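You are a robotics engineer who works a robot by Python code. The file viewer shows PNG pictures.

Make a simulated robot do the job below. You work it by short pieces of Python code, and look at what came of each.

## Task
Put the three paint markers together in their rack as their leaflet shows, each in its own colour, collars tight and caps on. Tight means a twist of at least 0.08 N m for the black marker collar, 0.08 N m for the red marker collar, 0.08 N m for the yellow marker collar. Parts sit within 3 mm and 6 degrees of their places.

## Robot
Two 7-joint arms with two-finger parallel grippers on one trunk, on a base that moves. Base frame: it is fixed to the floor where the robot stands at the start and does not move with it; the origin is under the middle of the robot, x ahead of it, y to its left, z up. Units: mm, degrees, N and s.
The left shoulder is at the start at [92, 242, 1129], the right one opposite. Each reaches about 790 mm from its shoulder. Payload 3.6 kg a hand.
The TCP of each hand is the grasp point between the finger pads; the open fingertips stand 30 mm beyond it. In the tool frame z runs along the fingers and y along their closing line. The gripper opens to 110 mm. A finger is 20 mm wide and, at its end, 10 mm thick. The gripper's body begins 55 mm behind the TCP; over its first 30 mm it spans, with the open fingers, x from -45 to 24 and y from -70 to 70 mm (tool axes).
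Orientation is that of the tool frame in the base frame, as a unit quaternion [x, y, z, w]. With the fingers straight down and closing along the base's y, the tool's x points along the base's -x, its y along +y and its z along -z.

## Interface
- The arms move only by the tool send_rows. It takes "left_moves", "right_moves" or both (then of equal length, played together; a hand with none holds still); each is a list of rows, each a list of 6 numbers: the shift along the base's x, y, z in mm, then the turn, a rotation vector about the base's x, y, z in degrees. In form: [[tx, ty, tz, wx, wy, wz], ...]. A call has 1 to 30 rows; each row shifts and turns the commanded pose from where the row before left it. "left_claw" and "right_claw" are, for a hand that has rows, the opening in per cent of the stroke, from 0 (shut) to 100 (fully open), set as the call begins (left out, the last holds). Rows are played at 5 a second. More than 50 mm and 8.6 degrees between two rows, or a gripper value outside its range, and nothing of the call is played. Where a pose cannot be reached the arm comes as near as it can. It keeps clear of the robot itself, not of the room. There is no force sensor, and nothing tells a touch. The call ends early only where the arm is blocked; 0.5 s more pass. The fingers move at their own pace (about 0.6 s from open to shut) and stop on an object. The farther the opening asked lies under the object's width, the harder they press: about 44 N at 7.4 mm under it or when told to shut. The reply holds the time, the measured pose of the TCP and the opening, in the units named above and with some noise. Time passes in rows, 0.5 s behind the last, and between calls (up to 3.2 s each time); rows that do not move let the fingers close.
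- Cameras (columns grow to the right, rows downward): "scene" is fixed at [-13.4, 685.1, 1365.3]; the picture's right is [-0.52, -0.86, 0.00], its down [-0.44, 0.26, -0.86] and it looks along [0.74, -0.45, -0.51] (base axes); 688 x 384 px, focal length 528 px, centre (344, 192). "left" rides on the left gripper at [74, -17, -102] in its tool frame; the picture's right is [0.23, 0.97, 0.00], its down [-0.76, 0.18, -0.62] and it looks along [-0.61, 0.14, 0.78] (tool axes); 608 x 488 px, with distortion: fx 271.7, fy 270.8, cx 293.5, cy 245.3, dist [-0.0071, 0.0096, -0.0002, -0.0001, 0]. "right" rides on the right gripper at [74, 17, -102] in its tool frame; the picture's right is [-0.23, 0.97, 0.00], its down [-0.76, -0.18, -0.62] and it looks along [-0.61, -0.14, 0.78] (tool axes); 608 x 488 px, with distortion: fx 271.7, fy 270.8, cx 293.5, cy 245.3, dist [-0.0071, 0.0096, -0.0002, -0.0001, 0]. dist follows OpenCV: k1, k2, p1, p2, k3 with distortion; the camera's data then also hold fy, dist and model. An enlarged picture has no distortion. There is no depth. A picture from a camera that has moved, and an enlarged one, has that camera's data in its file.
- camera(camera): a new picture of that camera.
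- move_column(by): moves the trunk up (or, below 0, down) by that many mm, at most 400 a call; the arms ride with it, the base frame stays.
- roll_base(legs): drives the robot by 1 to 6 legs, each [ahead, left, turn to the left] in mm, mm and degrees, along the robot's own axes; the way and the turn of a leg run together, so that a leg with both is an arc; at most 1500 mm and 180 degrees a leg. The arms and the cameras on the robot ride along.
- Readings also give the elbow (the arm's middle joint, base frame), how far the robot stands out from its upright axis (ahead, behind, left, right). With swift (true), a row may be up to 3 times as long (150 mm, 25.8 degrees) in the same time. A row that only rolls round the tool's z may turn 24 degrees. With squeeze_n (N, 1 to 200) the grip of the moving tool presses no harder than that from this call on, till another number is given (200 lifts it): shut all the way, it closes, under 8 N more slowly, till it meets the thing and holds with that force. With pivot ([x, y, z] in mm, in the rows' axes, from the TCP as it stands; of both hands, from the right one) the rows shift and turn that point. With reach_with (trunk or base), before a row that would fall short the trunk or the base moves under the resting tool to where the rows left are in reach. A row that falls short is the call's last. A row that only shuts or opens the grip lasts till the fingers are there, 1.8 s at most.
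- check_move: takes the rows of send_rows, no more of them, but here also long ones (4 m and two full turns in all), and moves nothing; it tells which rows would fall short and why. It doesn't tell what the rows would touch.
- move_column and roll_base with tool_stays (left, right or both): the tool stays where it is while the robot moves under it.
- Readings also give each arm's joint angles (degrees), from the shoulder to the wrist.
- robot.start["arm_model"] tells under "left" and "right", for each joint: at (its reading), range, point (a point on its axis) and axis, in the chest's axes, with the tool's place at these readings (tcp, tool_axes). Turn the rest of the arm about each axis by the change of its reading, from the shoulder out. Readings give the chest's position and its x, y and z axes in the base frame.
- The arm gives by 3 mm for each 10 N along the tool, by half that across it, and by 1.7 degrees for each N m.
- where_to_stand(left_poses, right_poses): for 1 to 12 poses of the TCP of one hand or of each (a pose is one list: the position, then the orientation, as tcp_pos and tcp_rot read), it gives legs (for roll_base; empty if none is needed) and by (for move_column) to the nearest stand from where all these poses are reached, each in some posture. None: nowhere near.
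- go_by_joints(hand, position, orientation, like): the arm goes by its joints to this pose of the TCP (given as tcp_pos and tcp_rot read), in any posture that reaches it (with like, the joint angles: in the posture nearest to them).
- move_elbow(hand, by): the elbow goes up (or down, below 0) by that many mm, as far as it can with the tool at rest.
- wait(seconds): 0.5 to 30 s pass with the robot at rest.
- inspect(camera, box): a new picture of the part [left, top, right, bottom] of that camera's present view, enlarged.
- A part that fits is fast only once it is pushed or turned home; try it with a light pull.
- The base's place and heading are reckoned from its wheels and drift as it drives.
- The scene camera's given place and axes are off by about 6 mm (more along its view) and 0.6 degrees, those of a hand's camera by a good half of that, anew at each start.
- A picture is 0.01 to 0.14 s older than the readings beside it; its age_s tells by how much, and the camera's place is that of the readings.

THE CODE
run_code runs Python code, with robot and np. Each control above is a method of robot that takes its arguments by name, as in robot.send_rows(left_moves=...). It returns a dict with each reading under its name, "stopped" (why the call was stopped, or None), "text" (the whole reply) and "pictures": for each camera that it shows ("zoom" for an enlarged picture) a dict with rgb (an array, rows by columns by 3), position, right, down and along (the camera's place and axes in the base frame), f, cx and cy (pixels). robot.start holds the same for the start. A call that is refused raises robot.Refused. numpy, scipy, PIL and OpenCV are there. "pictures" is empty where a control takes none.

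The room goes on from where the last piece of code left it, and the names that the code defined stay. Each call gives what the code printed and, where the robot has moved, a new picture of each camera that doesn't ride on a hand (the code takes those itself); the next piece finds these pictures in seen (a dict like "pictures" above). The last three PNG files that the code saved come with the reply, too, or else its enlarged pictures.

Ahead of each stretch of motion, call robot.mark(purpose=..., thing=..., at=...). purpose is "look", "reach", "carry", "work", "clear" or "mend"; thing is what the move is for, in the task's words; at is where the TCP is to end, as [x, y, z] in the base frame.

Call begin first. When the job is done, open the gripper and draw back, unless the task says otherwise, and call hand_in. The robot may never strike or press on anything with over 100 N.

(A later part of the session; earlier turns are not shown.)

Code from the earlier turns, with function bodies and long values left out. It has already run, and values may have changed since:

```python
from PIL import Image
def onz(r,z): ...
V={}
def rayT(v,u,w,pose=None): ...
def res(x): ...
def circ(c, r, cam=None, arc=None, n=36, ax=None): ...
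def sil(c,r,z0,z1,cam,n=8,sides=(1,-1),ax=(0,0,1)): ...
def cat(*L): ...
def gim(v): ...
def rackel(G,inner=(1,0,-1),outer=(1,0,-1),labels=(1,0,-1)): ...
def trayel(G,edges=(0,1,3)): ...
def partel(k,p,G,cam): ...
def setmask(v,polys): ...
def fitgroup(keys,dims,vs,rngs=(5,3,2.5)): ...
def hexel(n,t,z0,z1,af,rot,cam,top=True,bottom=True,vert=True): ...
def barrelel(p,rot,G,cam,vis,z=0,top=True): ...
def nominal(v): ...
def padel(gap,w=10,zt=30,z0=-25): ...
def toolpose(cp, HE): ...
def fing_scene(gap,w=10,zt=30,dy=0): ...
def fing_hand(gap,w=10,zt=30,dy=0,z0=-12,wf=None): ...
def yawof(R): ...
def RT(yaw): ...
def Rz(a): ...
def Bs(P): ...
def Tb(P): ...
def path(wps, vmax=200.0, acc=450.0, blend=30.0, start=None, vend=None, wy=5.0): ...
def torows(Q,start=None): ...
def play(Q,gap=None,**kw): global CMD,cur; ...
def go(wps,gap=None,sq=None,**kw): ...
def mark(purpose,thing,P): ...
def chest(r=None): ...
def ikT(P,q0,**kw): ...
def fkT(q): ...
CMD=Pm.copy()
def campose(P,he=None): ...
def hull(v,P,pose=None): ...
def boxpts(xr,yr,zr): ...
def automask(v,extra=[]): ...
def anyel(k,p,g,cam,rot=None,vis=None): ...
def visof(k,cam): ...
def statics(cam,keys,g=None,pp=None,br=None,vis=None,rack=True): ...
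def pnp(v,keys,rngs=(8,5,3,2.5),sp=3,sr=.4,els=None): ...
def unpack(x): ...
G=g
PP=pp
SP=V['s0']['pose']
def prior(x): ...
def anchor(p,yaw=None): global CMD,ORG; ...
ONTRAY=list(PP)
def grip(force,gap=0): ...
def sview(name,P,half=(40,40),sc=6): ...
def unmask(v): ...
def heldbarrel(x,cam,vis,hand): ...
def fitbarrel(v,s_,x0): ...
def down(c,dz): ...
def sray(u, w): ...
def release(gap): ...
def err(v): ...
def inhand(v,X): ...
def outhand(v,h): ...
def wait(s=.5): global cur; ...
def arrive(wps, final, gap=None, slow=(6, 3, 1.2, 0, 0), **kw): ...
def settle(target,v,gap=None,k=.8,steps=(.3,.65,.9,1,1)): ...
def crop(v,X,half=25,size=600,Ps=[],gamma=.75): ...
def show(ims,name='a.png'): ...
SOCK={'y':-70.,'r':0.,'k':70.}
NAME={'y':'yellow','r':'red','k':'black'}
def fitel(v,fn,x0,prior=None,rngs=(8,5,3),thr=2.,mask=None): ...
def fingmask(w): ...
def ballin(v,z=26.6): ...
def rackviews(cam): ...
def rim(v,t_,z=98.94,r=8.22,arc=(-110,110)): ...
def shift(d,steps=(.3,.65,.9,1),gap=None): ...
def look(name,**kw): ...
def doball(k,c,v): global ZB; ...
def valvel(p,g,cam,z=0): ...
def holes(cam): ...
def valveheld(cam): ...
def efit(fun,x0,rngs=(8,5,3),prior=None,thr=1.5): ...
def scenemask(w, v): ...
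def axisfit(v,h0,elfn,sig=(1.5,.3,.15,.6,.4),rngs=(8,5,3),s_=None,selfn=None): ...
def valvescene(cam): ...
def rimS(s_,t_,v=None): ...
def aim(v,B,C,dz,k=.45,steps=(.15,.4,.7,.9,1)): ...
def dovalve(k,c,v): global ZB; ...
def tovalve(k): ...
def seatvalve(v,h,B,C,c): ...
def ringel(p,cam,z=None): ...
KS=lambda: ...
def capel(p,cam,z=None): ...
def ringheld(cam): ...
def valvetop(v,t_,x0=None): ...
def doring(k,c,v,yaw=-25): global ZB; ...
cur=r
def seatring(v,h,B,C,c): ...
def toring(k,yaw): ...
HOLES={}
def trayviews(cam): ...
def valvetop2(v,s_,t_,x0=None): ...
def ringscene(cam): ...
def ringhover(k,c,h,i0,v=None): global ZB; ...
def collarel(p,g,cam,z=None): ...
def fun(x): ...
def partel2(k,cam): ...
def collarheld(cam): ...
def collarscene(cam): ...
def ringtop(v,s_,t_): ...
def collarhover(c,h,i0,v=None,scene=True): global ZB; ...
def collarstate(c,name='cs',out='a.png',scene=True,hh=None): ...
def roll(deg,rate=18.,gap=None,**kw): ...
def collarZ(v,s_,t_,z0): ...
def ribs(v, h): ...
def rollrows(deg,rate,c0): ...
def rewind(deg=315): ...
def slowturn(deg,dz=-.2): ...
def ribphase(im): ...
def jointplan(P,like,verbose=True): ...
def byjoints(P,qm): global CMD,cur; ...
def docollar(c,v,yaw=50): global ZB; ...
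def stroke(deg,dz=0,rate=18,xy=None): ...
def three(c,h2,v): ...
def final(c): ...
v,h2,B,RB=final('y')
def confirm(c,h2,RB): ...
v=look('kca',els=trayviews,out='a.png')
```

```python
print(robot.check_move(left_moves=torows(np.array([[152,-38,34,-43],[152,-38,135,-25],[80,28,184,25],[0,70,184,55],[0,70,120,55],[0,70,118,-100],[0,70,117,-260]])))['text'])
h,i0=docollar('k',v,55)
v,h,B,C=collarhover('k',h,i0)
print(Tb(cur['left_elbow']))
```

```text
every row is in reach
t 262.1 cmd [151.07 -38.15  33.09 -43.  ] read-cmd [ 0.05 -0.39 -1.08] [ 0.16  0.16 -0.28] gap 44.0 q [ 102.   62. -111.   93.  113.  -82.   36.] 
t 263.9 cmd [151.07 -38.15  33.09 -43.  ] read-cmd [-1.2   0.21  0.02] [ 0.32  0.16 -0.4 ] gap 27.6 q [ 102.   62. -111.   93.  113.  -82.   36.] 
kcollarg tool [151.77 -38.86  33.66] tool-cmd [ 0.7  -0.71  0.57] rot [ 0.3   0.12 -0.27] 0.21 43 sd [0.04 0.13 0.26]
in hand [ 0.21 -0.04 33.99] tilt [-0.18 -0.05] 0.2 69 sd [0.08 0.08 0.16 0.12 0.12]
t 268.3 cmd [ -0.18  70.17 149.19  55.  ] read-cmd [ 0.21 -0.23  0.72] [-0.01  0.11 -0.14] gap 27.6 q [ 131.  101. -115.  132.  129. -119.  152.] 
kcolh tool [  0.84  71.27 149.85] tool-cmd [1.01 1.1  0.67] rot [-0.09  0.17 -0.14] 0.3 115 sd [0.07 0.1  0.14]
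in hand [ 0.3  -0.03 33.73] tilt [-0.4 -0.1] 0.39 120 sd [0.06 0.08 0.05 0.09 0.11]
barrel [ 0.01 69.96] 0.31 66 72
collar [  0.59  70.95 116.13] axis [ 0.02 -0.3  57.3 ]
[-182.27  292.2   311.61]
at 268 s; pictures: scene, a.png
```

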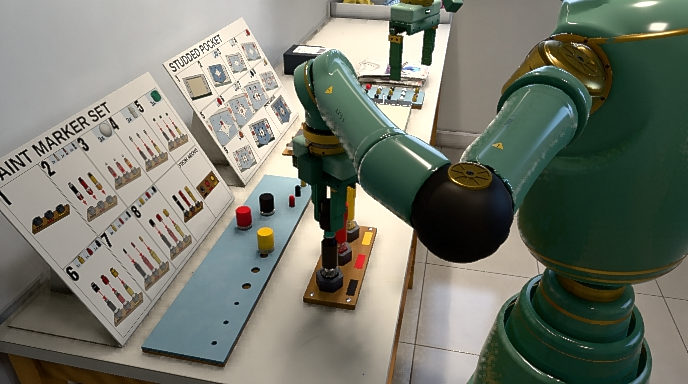

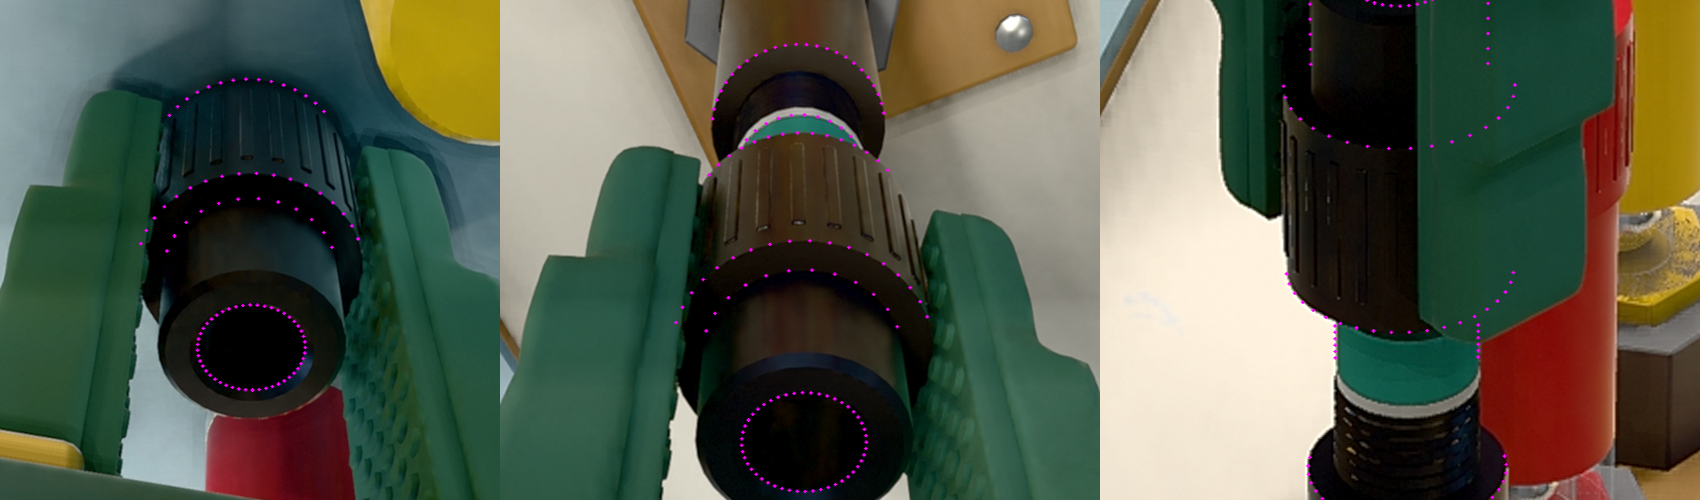

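```python
shift([-.45,-.7,-(B[2]-87.6)],(.05,.15,.3,.47,.64,.78,.89,.96,1))
v,h2,B=collarstate('k',out='c.png')
assert abs(B[2]-90.6)<.8
v,h2,B=three('k',h2,v)
print(Tb(cur['left_elbow']))
```

```text
t 270.3 cmd [ -0.63  69.47 120.66  55.  ] read-cmd [1.36 0.45 2.95] [ 0.11  0.12 -0.14] gap 27.6 q [ 131.  101. -122.  132.  122. -113.  148.] 
cs tool [  0.32  69.62 124.88] tool-cmd [0.95 0.14 4.22] rot [ 0.17  0.24 -0.1 ] 0.28 96 sd [0.1  0.1  0.13]
in hand [ 0.32 -0.05 33.96] tilt [-0.13  0.01] 0.31 71 sd [0.08 0.08 0.15 0.11 0.11]
collar bottom [ 0.03 69.43 90.91]
t 274.9 cmd [  -0.35   69.85  120.06 -260.  ] read-cmd [-0.22 -1.02  3.15] [ 0.15 -0.05 -0.32] gap 27.6 q [ 136.  102. -126.  132.  122. -114. -166.] 
cs tool [  0.76  68.97 123.25] tool-cmd [ 1.11 -0.88  3.19] rot [ 0.39  0.16 -0.11] 0.43 81 sd [0.13 0.12 0.15]
in hand [ 0.21 -0.05 33.99] tilt [-0.26  0.02] 0.32 73 sd [0.08 0.08 0.15 0.11 0.11]
collar bottom [ 0.75 69.   89.26]
stroke 1 drop 1.34 ribs 0.1 0.2
t 279.1 cmd [ -0.35  69.85 120.06  55.  ] read-cmd [-0.63 -0.73 -0.25] [0.1  0.24 0.11] gap 40.4 q [ 114.  100. -106.  132.  120. -107.  146.] 
t 280.7 cmd [ -0.35  69.85 120.06  55.  ] read-cmd [-1.2  -0.57  0.05] [ 0.13 -0.22 -0.37] gap 28.3 q [ 113.  100. -106.  132.  120. -107.  145.] 
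cs tool [ -0.36  70.23 121.71] tool-cmd [-0.01  0.38  1.66] rot [ 0.17 -0.2  -0.42] 0.36 90 sd [0.1  0.09 0.13]
in hand [ 0.13 -0.06 32.64] tilt [0.31 0.08] 0.27 78 sd [0.08 0.08 0.14 0.11 0.11]
collar bottom [-0.27 70.19 89.07]
t 285.2 cmd [  -0.35   69.85  118.06 -260.  ] read-cmd [ 0.16 -0.11  1.25] [ 0.21 -0.15 -0.57] gap 28.4 q [ 135.  102. -125.  132.  121. -113. -167.] 
cs tool [  0.47  69.59 120.12] tool-cmd [ 0.82 -0.26  2.06] rot [ 0.35  0.18 -0.37] 0.37 81 sd [0.13 0.13 0.15]
in hand [ 0.07 -0.06 32.63] tilt [0.18 0.07] 0.32 70 sd [0.09 0.08 0.15 0.13 0.12]
collar bottom [ 0.44 69.73 87.49]
stroke 2 drop 1.39 ribs -0.5 -0.8
t 289.7 cmd [ -0.35  69.85 118.06  55.  ] read-cmd [ 1.33 -1.49  0.35] [ 0.11  0.12 -0.53] gap 39.9 q [ 116.  100. -109.  132.  119. -107.  145.] 
t 291.1 cmd [ -0.35  69.85 118.06  55.  ] read-cmd [-0.06 -0.46  0.75] [ 0.11  0.12 -0.46] gap 27.8 q [ 115.  100. -108.  132.  119. -107.  145.] 
cs tool [  0.08  69.84 119.41] tool-cmd [ 0.43 -0.01  1.35] rot [ 0.05 -0.02 -0.32] 0.37 97 sd [0.08 0.11 0.13]
in hand [-0.11 -0.02 32.05] tilt [0.14 0.05] 0.26 76 sd [0.08 0.07 0.14 0.11 0.11]
collar bottom [ 0.17 69.95 87.36]
t 295.7 cmd [  -0.35   69.85  116.06 -260.  ] read-cmd [ 0.06 -1.17  1.05] [ 0.26 -0.26 -0.68] gap 27.8 q [ 134.  102. -125.  132.  120. -112. -167.] 
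cs tool [  0.29  69.27 117.69] tool-cmd [ 0.64 -0.58  1.64] rot [ 0.27 -0.01 -0.51] 0.38 82 sd [0.11 0.11 0.14]
in hand [-0.09 -0.05 31.9 ] tilt [0.04 0.01] 0.31 70 sd [0.09 0.08 0.14 0.13 0.11]
collar bottom [ 0.33 69.51 85.8 ]
stroke 3 drop 1.36 ribs -0.4 -0.4
[-182.96  290.17  301.21]
at 296 s; pictures: scene, c.png, a.png, b.png
```

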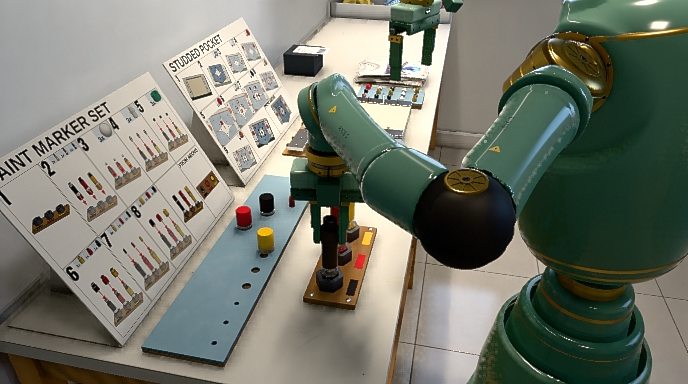

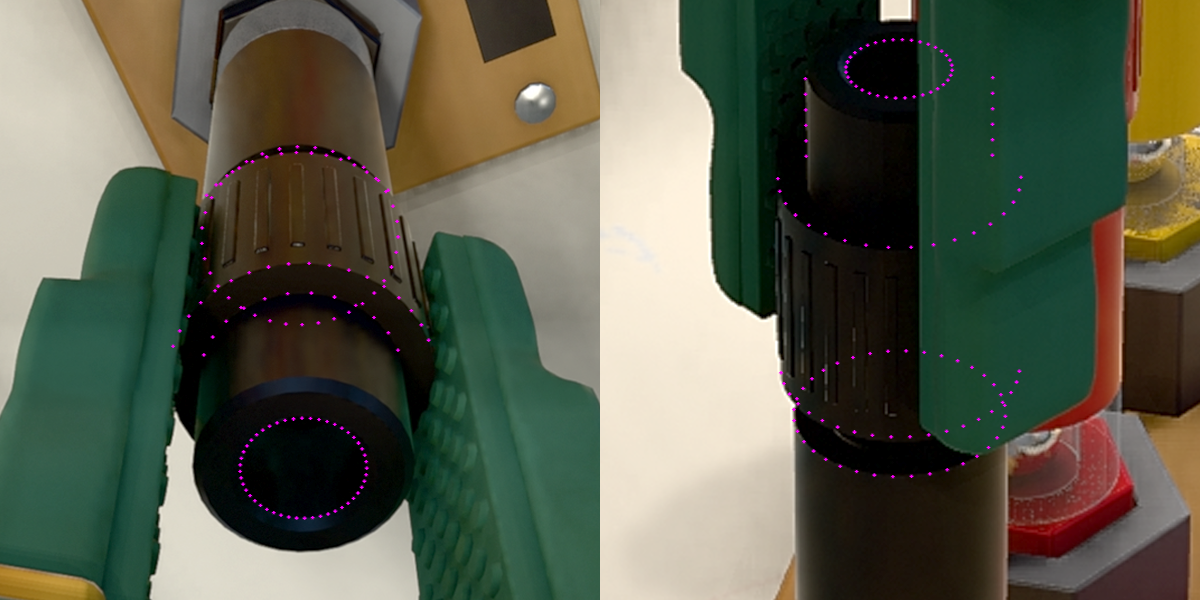

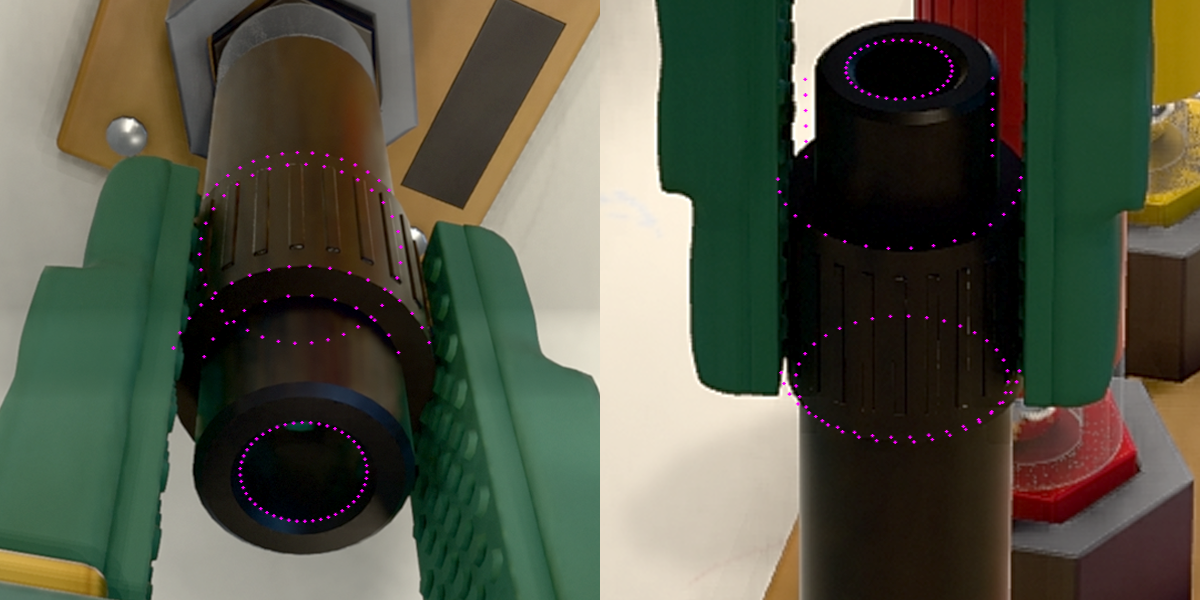

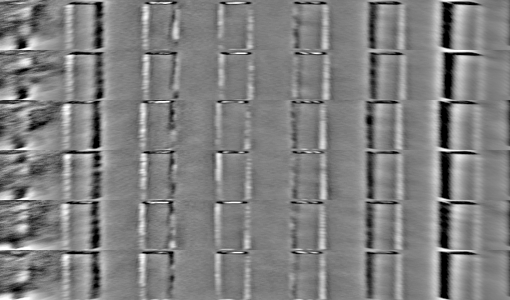

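```python
v,h2,B,RB=final('k')
v=confirm('k',h2,RB)
collarZ(v,V['s'],70,84.6)
```

```text
t 299.9 cmd [ -0.35  69.85 116.06  55.  ] read-cmd [-0.14 -0.67  0.55] [ 0.11  0.12 -0.3 ] gap 39.9 q [ 110.  100. -104.  132.  119. -105.  145.] 
t 300.8 cmd [ -0.35  69.85 116.06  55.  ] read-cmd [-0.14 -0.95  0.85] [-0.01  0.11 -0.62] gap 28.6 q [ 110.  100. -103.  132.  119. -106.  145.] 
cs tool [ -0.18  69.47 117.5 ] tool-cmd [ 0.17 -0.38  1.44] rot [ 0.12  0.21 -0.48] 0.33 96 sd [0.09 0.09 0.12]
in hand [-0.4  -0.11 31.73] tilt [-0.01  0.16] 0.27 78 sd [0.08 0.08 0.14 0.11 0.11]
collar bottom [ 0.02 69.79 85.76]
t 304.5 cmd [  -0.35   69.85  114.96 -123.  ] read-cmd [-0.   -0.96  0.45] [-0.02  0.23 -0.17] gap 28.5 q [ 120.  100. -112.  132.  120. -108.  -32.] 
cs tool [ -0.06  69.38 116.  ] tool-cmd [ 0.29 -0.47  1.04] rot [-0.11  0.16  0.13] 0.23 107 sd [0.19 0.16 0.16]
in hand [ 0.79 -0.07 31.43] tilt [0.37 0.03] 0.17 69 sd [0.08 0.07 0.14 0.12 0.11]
collar bottom [ 0.22 70.03 84.57]
t 305.1 cmd [  -0.35   69.85  114.96 -128.  ] read-cmd [ 0.29 -0.68  0.45] [-0.01  0.11 -0.06] gap 27.6 q [ 119.  100. -112.  132.  120. -108.  -37.] 
cs tool [  0.14  69.78 115.95] tool-cmd [ 0.49 -0.07  0.99] rot [0.   0.09 0.03] 0.21 102 sd [0.19 0.14 0.17]
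in hand [ 0.39 -0.02 31.29] tilt [0.19 0.04] 0.14 67 sd [0.08 0.08 0.14 0.11 0.11]
collar bottom [ 0.32 70.1  84.66]
ribs moved in hand -5.4
scene: collar n,z [ 0.38 84.84] 0.42 36
at 305 s; pictures: scene, a.png, b.png
```

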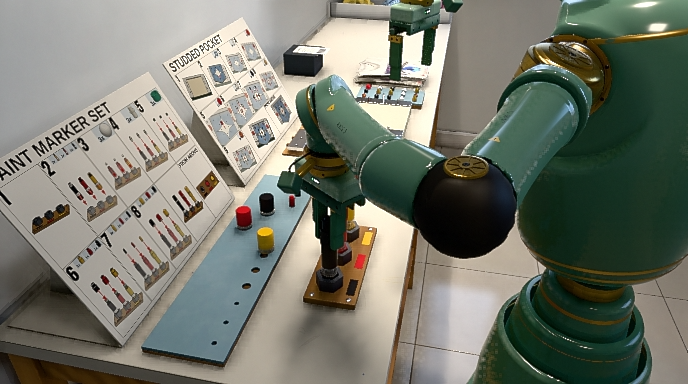

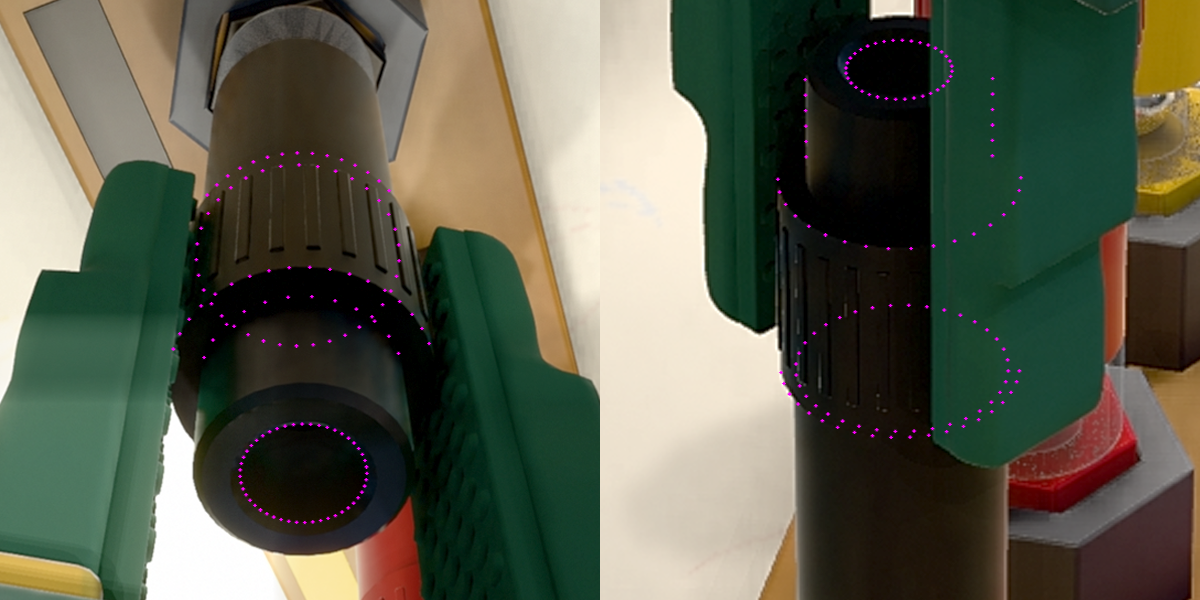

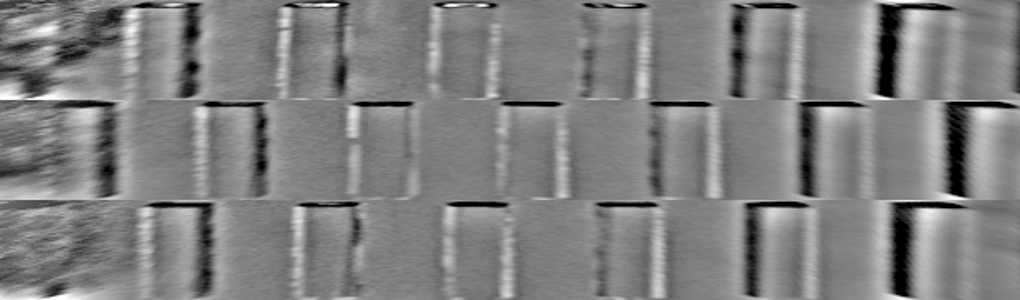

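```python
mark('clear','black marker collar',[0,70,175])
release(42)
mark('reach','red nib',[*PP['rnib'],43])
arrive([[CMD[0],CMD[1],190,CMD[3]+12],[85,-30,178,-70],[*PP['rnib'],130,-22]],[*PP['rnib'],58,-20],blend=[20,50,30],slow=(5,1.5,0))
x,inf=efit(lambda x:[(V[k],V[k]['pose'])+capel(x,V[k]['pose'][0]) for k in('s115','ring3a','kca')],PP['ycap'],(8,5,3));print('yellow cap',x,inf);PP['ycap']=x;ONTRAY.append('ycap')
ZB=1.2
v=look('rna',els=trayviews,out='a.png');print(Tb(cur['left_elbow']))
def nibprof(p,cam,z0):
    c=lambda h:np.array([p[0],p[1],h]);return [circ(c(h),r,n=24)[0] for h,r in((19,5.82),(24.5,1.))]
show([crop(w,[*PP['rnib'],12],20,500,Ps=nibprof(PP['rnib'],0,0)) for w in(V['s0'],v,V['kca'])],'b.png')
```

```text
t 305.8 cmd [  -0.35   69.85  114.96 -128.  ] read-cmd [ 0.35 -1.04  0.65] [-0.01  0.11 -0.63] gap 41.8 q [ 119.  100. -112.  132.  120. -108.  -38.] 
t 310.7 cmd [ 131.19 -147.13   58.    -20.  ] read-cmd [-0.87 -0.22  0.21] [-0.16 -0.03 -0.61] gap 41.8 q [ 108.   47. -114.   94.  117.  -83.   73.] 
yellow cap [132.98   2.85] {'med': 0.36, 'inl': 56, 'n': 72, 'sd': array([0.03, 0.04])}
rna tool [ 131.46 -147.66   59.24] tool-cmd [ 0.27 -0.52  1.24] rot [-0.08  0.01 -0.54] 0.37 84 sd [0.08 0.08 0.12]
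[  7.91  95.63 346.91]
at 311 s; pictures: scene, a.png, b.png
```

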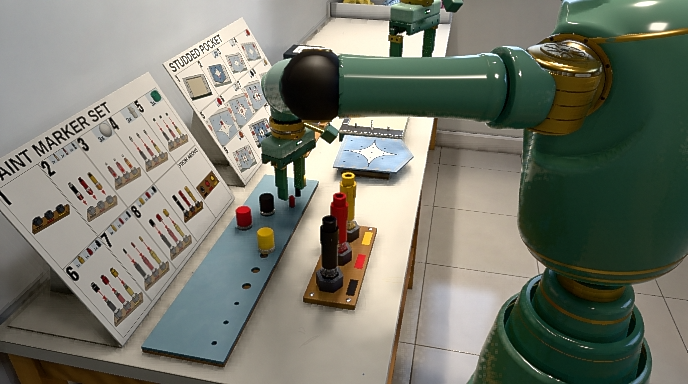

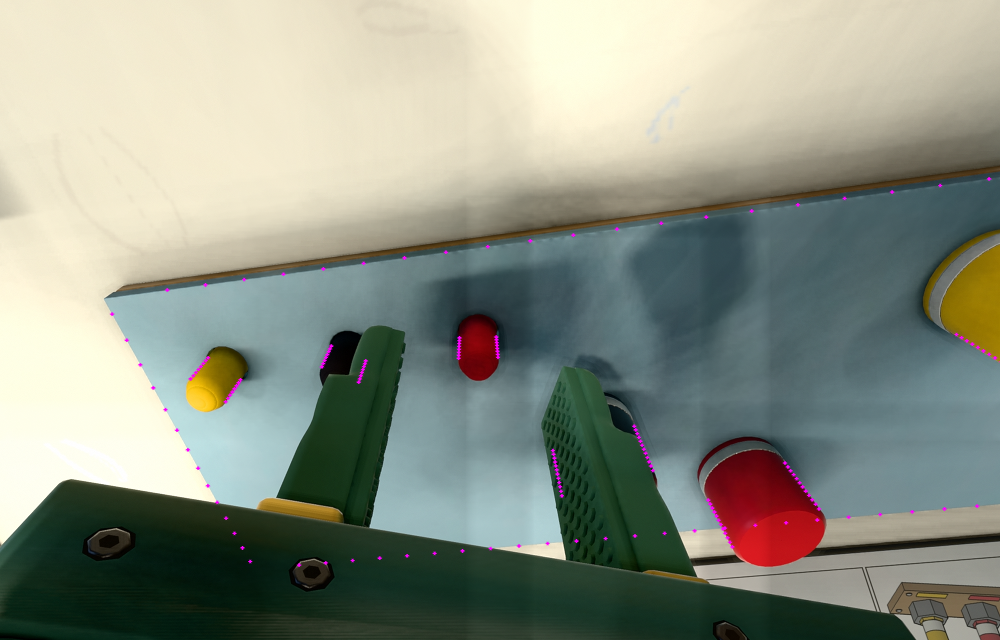

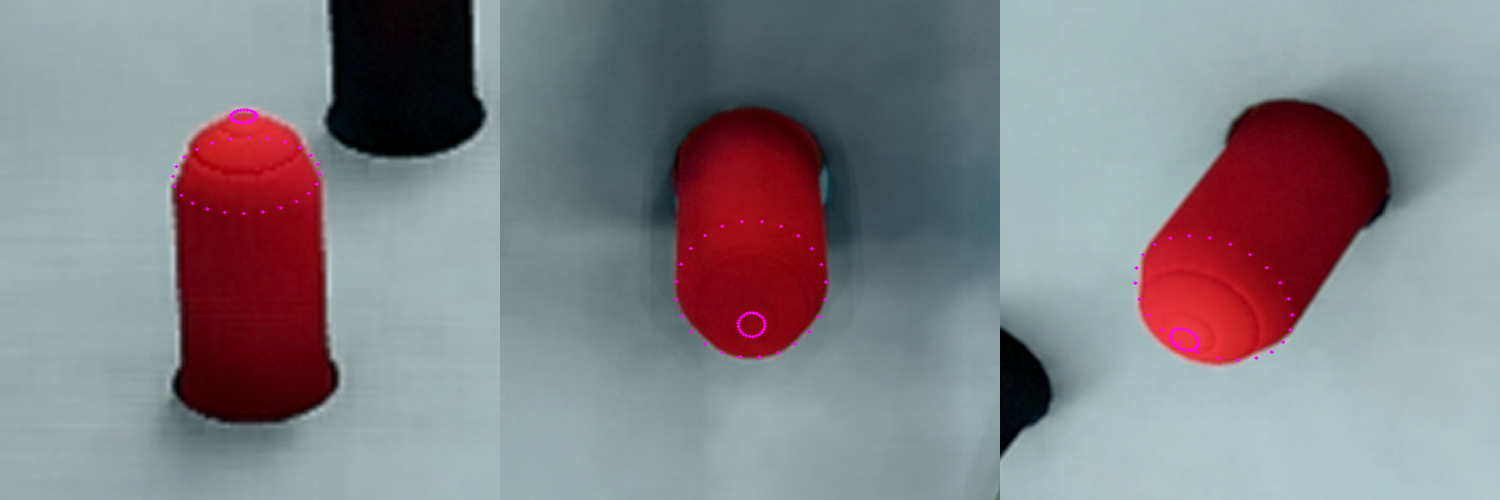

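```python
NX=[boxpts((-7,7),(-7,7),(16,50))]
NB=-6.0   # nib bottom in the tray, to be measured
def nibheld(cam): # origin: bottom
    c=lambda z:np.array([0,0,z])
    return cat(sil(c(0),5.82,3,22,cam,10),circ(c(23.6),5.82,cam,(140,220),n=24),circ(c(1.),5.82,cam,(-70,70),n=30))
def nibscene(cam):
    c=lambda z:np.array([0,0,z]);return cat(sil(c(0),5.82,3,14,cam,12),circ(c(1.),5.82,cam,(-70,70),n=24))
def collartop(v,s_,t_):
    w=unmask(v);fingmask(w);s2=unmask(s_);scenemask(s2,v)
    def fun(x):
        c=lambda z:np.array([x[0],x[1],84.6+z]);cam=w['pose'][0]
        return [(w,w['pose'])+cat(circ(c(G['colBh']),G['colB'],cam,(-70,70),n=40),circ(c(G['colBh']),G['colR'],cam,(-60,60),n=30),circ(c(G['colh']),G['colr'],cam,(-70,70),n=24)),
                (s2,SP)+cat(sil(c(0),G['colR'],31,41,SP[0],10),circ(c(G['colh']),G['colr'],SP[0],(-100,100),n=30),circ(c(G['colBh']),G['colB'],SP[0],(-90,90),n=30))]
    best=None
    for d in(-.8,0,.8):
        x,inf=efit(fun,[d,t_],(4,3,2.5),None,1.5)
        if best is None or inf['inl']>best[1]['inl']: best=(x,inf)
    x,inf=best;print('collar top',x,inf['med'],inf['inl'],inf['n']);return x,[f[2] for f in fun(x)]
def donib(c,v,yaw=-25):
    global ZB
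    k=c+'nib'
    settle(np.r_[PP[k],42.],v,gap=22,k=.6,steps=(.2,.5,.78,.94,1))
    grip(20);ONTRAY.remove(k)
    v=look(k+'g',extra=NX,els=trayviews);assert 9.5<cur['left_finger_gap']<12
    h=inhand(v,[*PP[k],NB])*[1,0,1];print('in hand',h);t_=SOCK[c]
    i0=crop(v,[*PP[k],12],22,500,Ps=[nibheld(v['pose'][0]-[*PP[k],NB])[0]+[*PP[k],NB]])
    mark('carry',NAME[c]+' nib',[0,t_,160])
    o=RT(yaw)@h;fin=np.array([-o[0],t_-o[1],133+h[2]-ZB,yaw])
    arrive([[CMD[0],CMD[1],150,CMD[3]],[75,(CMD[1]+1.4*t_)/2.4,205,(yaw+CMD[3])/2],[fin[0],fin[1],208,yaw]],fin,blend=[45,45,15],slow=(5,1.5,0,0))
    return h,i0
def nibhover(c,h,i0,v=None,scene=True):
    global ZB
    t_=SOCK[c]
    if v is None: v=look(c+'nh',extra=NX,els=rackviews);ZB=err(v)[2]
    s_=sview('s',[0,t_,135],(25,25))
    h,B,Q,P=axisfit(v,h*[1,0,1],nibheld,s_=s_ if scene else None,selfn=nibscene,rngs=(5,3,2.5),sig=(1.,.2,.4,1.,.4));C,PC=collartop(v,s_,t_);print('nib bottom',B)
    show([i0]+[crop(w,B+[0,0,0],25,500,Ps=[P[min(i,len(P)-1)],PC[i]]) for i,w in enumerate((v,s_))])
    return v,h,B,C
def rackviews(cam):
    L=[rackel(G,inner=()),trayel(G,(0,1,3))]
    return cat(*L,*[partel2(k,cam) for k in KS()],*[circ([x[0],x[1],G['tz']],x[2],n=20) for x in HOLES.values()])
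h,i0=donib('r',v)
v,h,B,C=nibhover('r',h,i0)
```

```text
t 312.0 cmd [ 131.03 -146.82   40.76  -20.  ] read-cmd [ 0.05 -1.33  0.65] [-0.1   0.06 -0.61] gap 21.6 q [ 105.   47. -114.   93.  115.  -81.   72.] 
t 313.2 cmd [ 131.03 -146.82   40.76  -20.  ] read-cmd [-0.31 -1.39  0.45] [-0.1   0.06 -0.61] gap 10.5 q [ 105.   47. -114.   93.  115.  -81.   72.] 
rnibg tool [ 131.73 -147.55   41.76] tool-cmd [ 0.7  -0.73  1.  ] rot [-0.01  0.13 -0.51] 0.36 94 sd [0.05 0.06 0.11]
in hand [ 0.55  0.   47.76]
t 316.5 cmd [  0.5   -0.23 179.56 -25.  ] read-cmd [ 0.11 -0.01 -0.35] [-0.03  0.16 -0.4 ] gap 10.5 q [ 136.   86. -117.  133.  134. -115.   84.] 
rnh tool [  0.58  -0.24 180.31] tool-cmd [ 0.08 -0.    0.75] rot [ 0.    0.09 -0.33] 0.34 279 sd [0.14 0.1  0.13]
in hand [ 0.62 -0.12 47.09] tilt [-0.36  0.03] 0.48 45 sd [0.08 0.05 0.12 0.53 0.24]
collar top [-0.01  0.02] 0.42 89 97
nib bottom [ -0.11  -0.08 133.21]
at 316 s; pictures: scene, a.png
```

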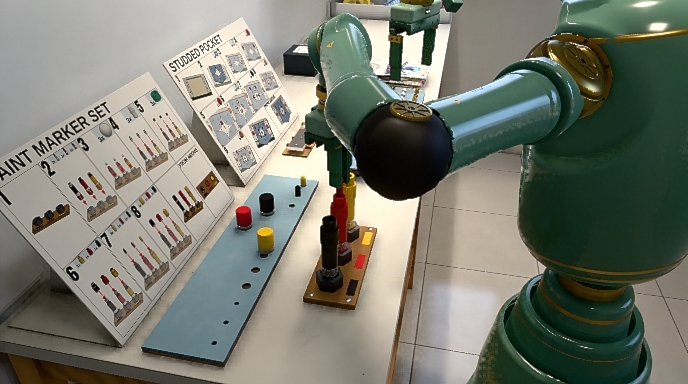

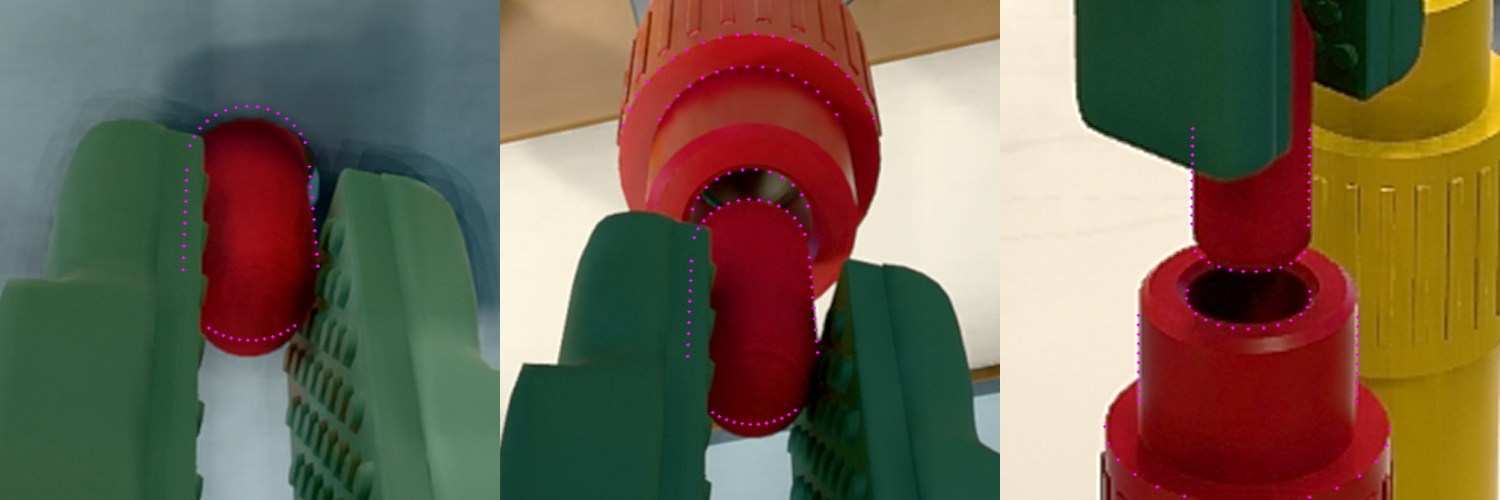

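```python
def nibstate(c,h,out='a.png'):
    t_=SOCK[c];v=look('ns',extra=NX,els=rackviews);s_=sview('s',[0,t_,135],(25,25))
    B=outhand(v,h);print('nib bottom (if not slipped)',B,'tips',v['tool'][0][2]-30)
    top=[circ(B+[0,0,23.3],5.82,n=24)[0],circ(B+[0,0,29.8],1.,n=8)[0],circ([0,t_,128.8],10,n=36)[0]]
    if out: show([crop(w,[0,t_,132],22,500,Ps=top) for w in(v,s_)],out)
    return v,B
aim(v,B,C,-20.8,k=.8,steps=(.06,.15,.27,.42,.58,.74,.87,.96,1))
v,B=nibstate('r',h)
```

```text
t 318.4 cmd [  0.61  -0.14 158.76 -25.  ] read-cmd [-0.17 -1.09  2.45] [ 0.16  0.03 -0.4 ] gap 10.5 q [ 132.   86. -118.  134.  129. -110.   82.] 
ns tool [  0.88  -0.84 161.03] tool-cmd [ 0.27 -0.7   2.28] rot [ 0.12  0.09 -0.32] 0.29 277 sd [0.12 0.09 0.11]
nib bottom (if not slipped) [  0.19  -0.59 113.94] tips 131.03489507105851
at 318 s; pictures: scene, a.png
```

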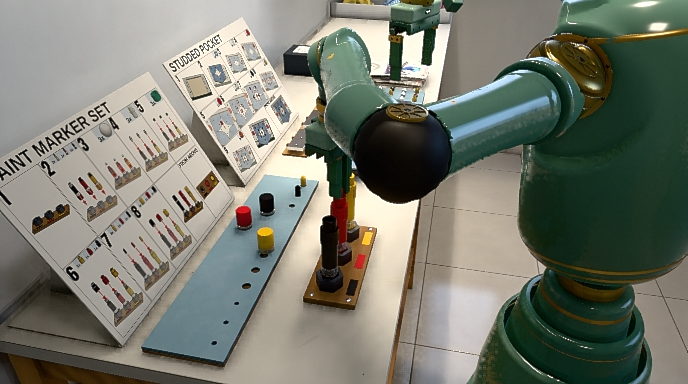

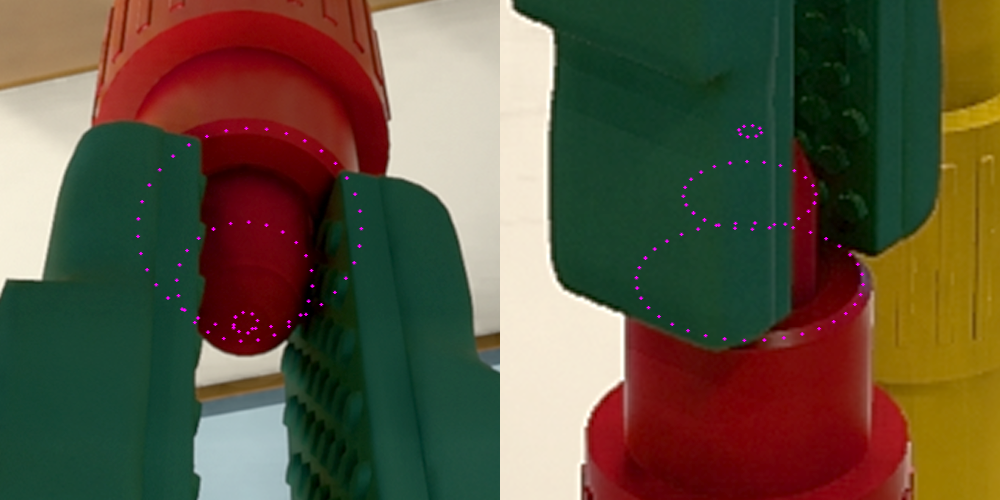

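```python
mark('work','red nib',[0,0,159])
shift([-.1,.3,-4],(.3,.6,.85,1))
v,B=nibstate('r',h)
h2=axisfit(v,h,nibheld,rngs=(5,3,2.5),sig=(1.,.2,.4,1.,.4))
```

```text
t 319.3 cmd [  0.51   0.16 154.76 -25.  ] read-cmd [ 0.08 -0.97  6.25] [ 0.   0.  -0.4] gap 10.4 q [ 132.   86. -118.  134.  129. -110.   82.] 
ns tool [  0.99  -0.36 160.85] tool-cmd [ 0.47 -0.52  6.09] rot [ 0.05  0.02 -0.33] 0.31 274 sd [0.12 0.09 0.11]
nib bottom (if not slipped) [  0.36  -0.16 113.76] tips 130.8487783279396
in hand [-0.15 -0.16 47.05] tilt [ 0.3  -0.03] 0.63 13 sd [0.15 0.08 0.25 0.46 0.25]
at 319 s; pictures: scene, a.png
```

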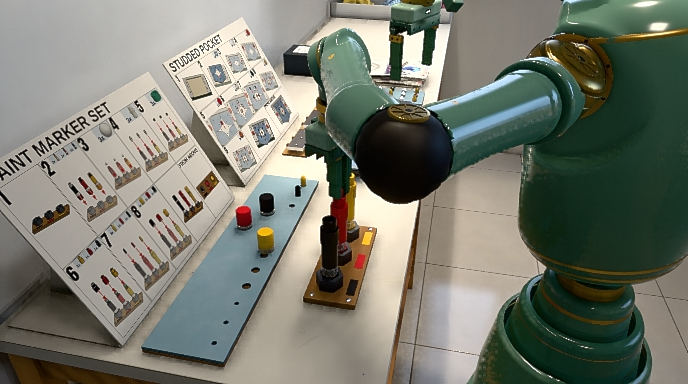

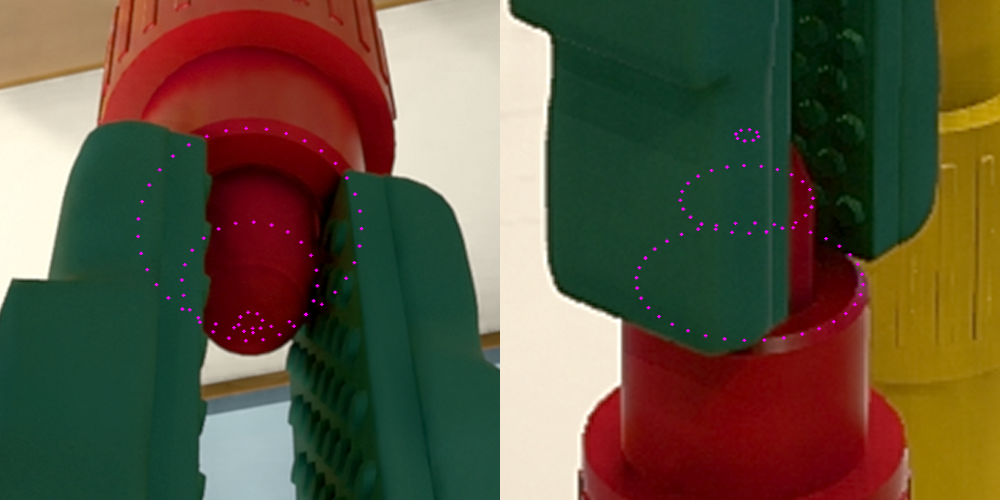

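```python
shift([0,0,5.3+2.5],(.3,.6,.85,1))
v,B=nibstate('r',h)
collarZ(v,sview('s',[0,0,105],(28,32)),0,85.8)
```

```text
t 320.6 cmd [  0.51   0.16 162.56 -25.  ] read-cmd [ 0.   -1.18  0.15] [ 0.07  0.09 -0.4 ] gap 10.4 q [ 133.   86. -117.  134.  130. -111.   82.] 
ns tool [  1.07  -0.16 163.91] tool-cmd [ 0.56 -0.32  1.35] rot [ 0.03  0.13 -0.36] 0.34 274 sd [0.12 0.09 0.11]
nib bottom (if not slipped) [  0.35   0.02 116.82] tips 133.9116612293324
scene: collar n,z [ 0.52 87.23] 0.3 47
at 321 s; pictures: scene, a.png
```

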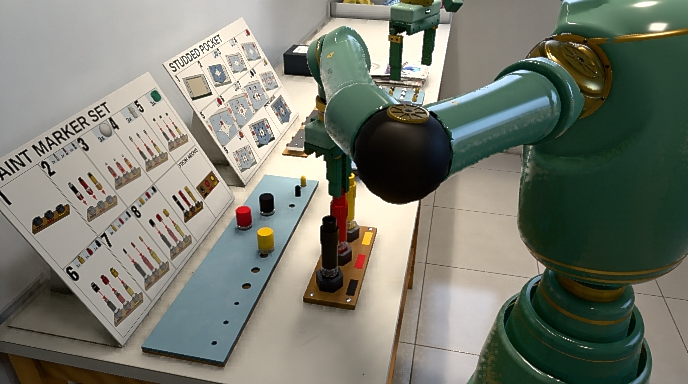

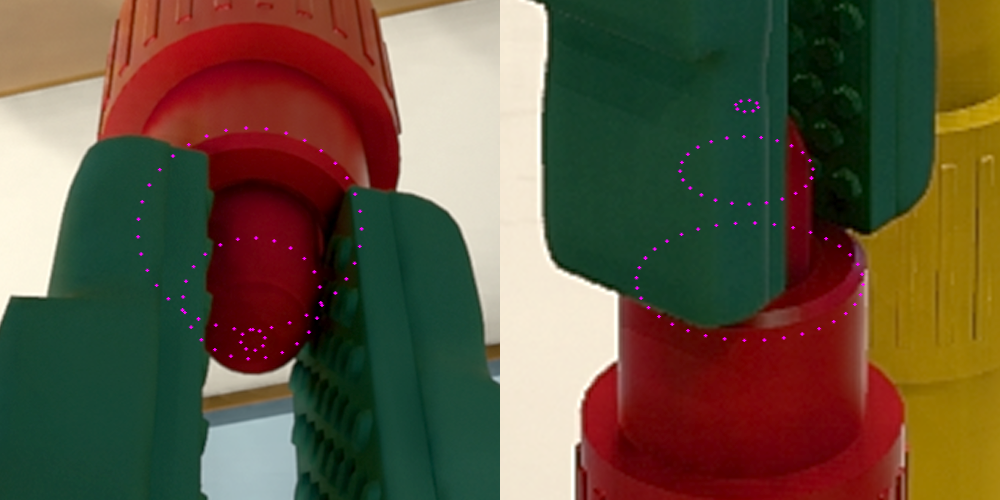

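```python
NB=-5.5
def putback(c,thing,gap,dz=-3.6):
    shift([0,0,dz],(.4,.8,1))
    mark('clear',thing,[0,SOCK[c],190]);release(gap)
def tonib(c):
    k=c+'nib';mark('reach',NAME[c]+' nib',[*PP[k],42])
    arrive([[CMD[0],CMD[1],196,CMD[3]],[85,(CMD[1]+PP[k][1])/2,188,-22],[*PP[k],130,-20]],[*PP[k],57,-20],blend=[16,50,30],slow=(5,1.5,0))
    v=look(k+'a',els=trayviews,out='b.png',dsc=.4)
    assert np.abs(err(v)[:2]).max()<2 and -.5<err(v)[2]<3
    return v
HOLES['rnib']=np.array([131.2,-147.1,6.4])
putback('r','red nib',22)
ZB=1.1
v=tonib('k')
h,i0=donib('k',v)
v,h,B,C=nibhover('k',h,i0)
```

```text
t 321.2 cmd [  0.51   0.16 158.96 -25.  ] read-cmd [0.39 0.01 0.65] [ 0.07  0.09 -0.4 ] gap 10.4 q [ 132.   86. -118.  134.  129. -111.   82.] 
t 321.8 cmd [  0.51   0.16 158.96 -25.  ] read-cmd [ 0.95 -0.14  0.15] [ 0.07  0.09 -0.4 ] gap 21.4 q [ 132.   86. -118.  134.  129. -111.   82.] 
t 324.8 cmd [ 131.2  -189.17   57.    -20.  ] read-cmd [0.44 0.19 2.31] [-0.06 -0.1  -0.84] gap 21.4 q [ 107.   40. -114.   89.  118.  -82.   74.] 
kniba tool [ 132.55 -189.57   59.21] tool-cmd [ 1.36 -0.39  2.21] rot [-0.   -0.1  -0.69] 0.52 121 sd [0.07 0.08 0.11]
t 326.1 cmd [ 130.38 -188.94   39.79  -20.  ] read-cmd [-0.03 -0.71 -0.27] [-0.06 -0.1  -0.84] gap 21.4 q [ 105.   39. -114.   88.  116.  -80.   74.] 
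t 327.1 cmd [ 130.38 -188.94   39.79  -20.  ] read-cmd [-0.69 -1.33  2.33] [-0.06 -0.1  -0.84] gap 10.7 q [ 105.   39. -114.   88.  116.  -80.   74.] 
knibg tool [ 130.94 -189.4    41.47] tool-cmd [ 0.56 -0.46  1.69] rot [ 0.04 -0.06 -0.68] 0.49 99 sd [0.06 0.07 0.1 ]
in hand [-0.12  0.   46.97]
t 330.6 cmd [ -0.11  70.05 178.87 -25.  ] read-cmd [-0.51 -0.59 -0.86] [-0.19  0.13 -0.63] gap 10.6 q [ 139.  101. -116.  132.  139. -128.   78.] 
knh tool [ -0.66  69.91 179.3 ] tool-cmd [-0.55 -0.14  0.43] rot [-0.21  0.06 -0.52] 0.35 237 sd [0.16 0.12 0.11]
in hand [ 0.58  0.15 47.07] tilt [0.17 0.07] 0.21 36 sd [0.09 0.05 0.17 0.55 0.25]
collar top [ 0.07 69.94] 0.4 92 97
nib bottom [ -1.16  70.13 132.23]
at 331 s; pictures: scene, b.png, a.png
```

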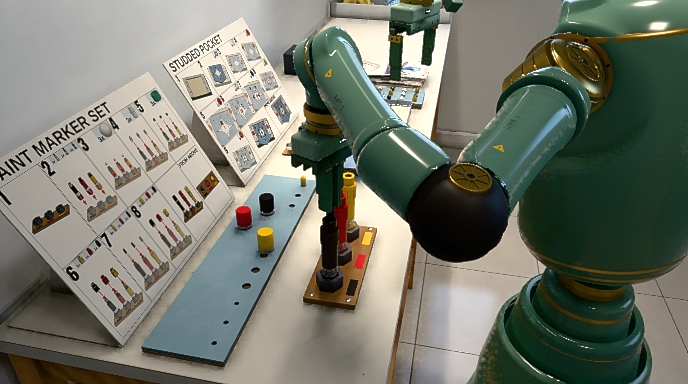

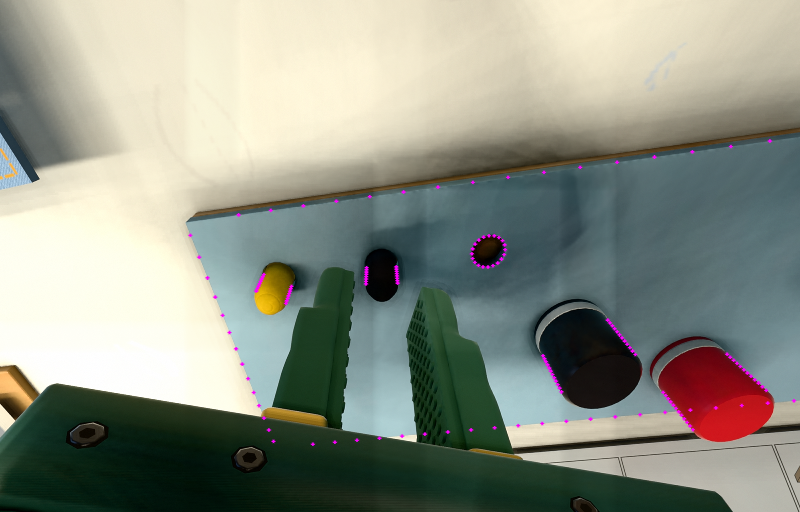

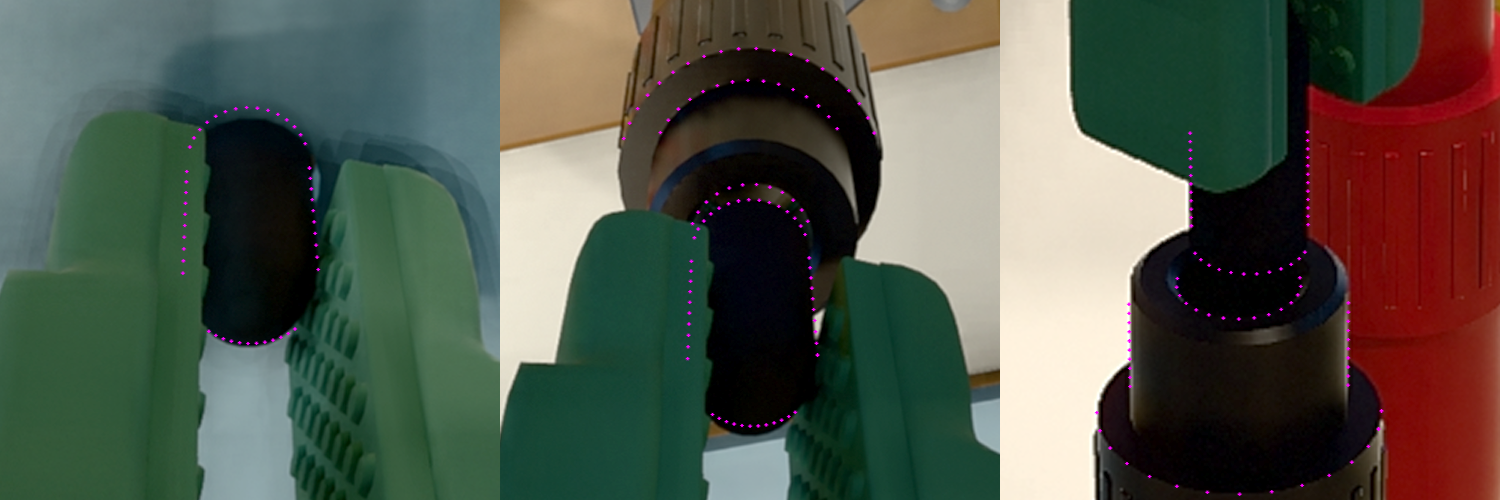

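```python
def seatnib(c,v,h,B,C):
    e=err(v);d=np.asarray(C[:2])-B[:2]+.3*e[:2];c0=CMD.copy();D=B[2]-113.8+4.5
    play([c0+[d[0]*a,d[1]*a,-z,0] for a,z in((.7,.4),(1,1.2),(1,2.8),(1,5.5),(1,9),(1,13),(1,16.5),(1,D-3),(1,D-1),(1,D))])
    v,B=nibstate(c,h,'a.png');assert abs(B[2]-113.7)<1.2
    mark('work',NAME[c]+' nib',[0,SOCK[c],163])
    z0=v['tool'][0][2];zc=markerZ(v,SOCK[c],84.6)
    shift([0,0,4.5+2.5],(.3,.6,.85,1))
    v,B=nibstate(c,h,'b.png');zc2=markerZ(v,SOCK[c],84.6+v['tool'][0][2]-z0);print('hand rose',v['tool'][0][2]-z0,'marker rose',zc2-zc)
    return v
def markerZ(v,t_,z0):
    # height of the collar from the hand camera, its axis taken to be under the held part
    B=outhand(v,h);best=None
    def fn(x,cam):
        c=lambda z:np.array([B[0],B[1],x[0]+z]);return cat(circ(c(G['colBh']),G['colB'],cam,(-70,70),n=40),circ(c(G['colBh']),G['colR'],cam,(-60,60),n=30))
    for z in(84.6,86,87.4):
        x,inf=fitel(v,fn,[z],mask=fingmask,rngs=(4,3,2.5),thr=1.5)
        if best is None or inf['inl']>best[1]['inl']: best=(x,inf)
    return best[0][0]
v=seatnib('k',v,h,B,C)
```

```text
t 332.8 cmd [  0.95  69.83 155.94 -25.  ] read-cmd [ 0.6  -1.06  3.97] [-0.09  0.07 -0.63] gap 10.6 q [ 142.  101. -123.  132.  133. -125.   75.] 
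ns tool [  1.37  68.84 161.1 ] tool-cmd [ 0.42 -0.98  5.16] rot [-0.1  -0.03 -0.55] 0.34 241 sd [0.14 0.11 0.09]
nib bottom (if not slipped) [  0.94  69.14 114.03] tips 131.10209460427524
t 333.9 cmd [  0.95  69.83 162.94 -25.  ] read-cmd [ 0.18 -0.76 -0.13] [-0.37  0.27 -0.63] gap 10.6 q [ 142.  101. -122.  131.  134. -125.   75.] 
ns tool [  1.79  69.77 164.34] tool-cmd [ 0.84 -0.05  1.39] rot [-0.29  0.19 -0.56] 0.36 233 sd [0.15 0.11 0.1 ]
nib bottom (if not slipped) [  1.18  69.92 117.27] tips 134.33624541635396
hand rose 3.234150812078724 marker rose 3.0664998967222346
at 334 s; pictures: scene, a.png, b.png
```

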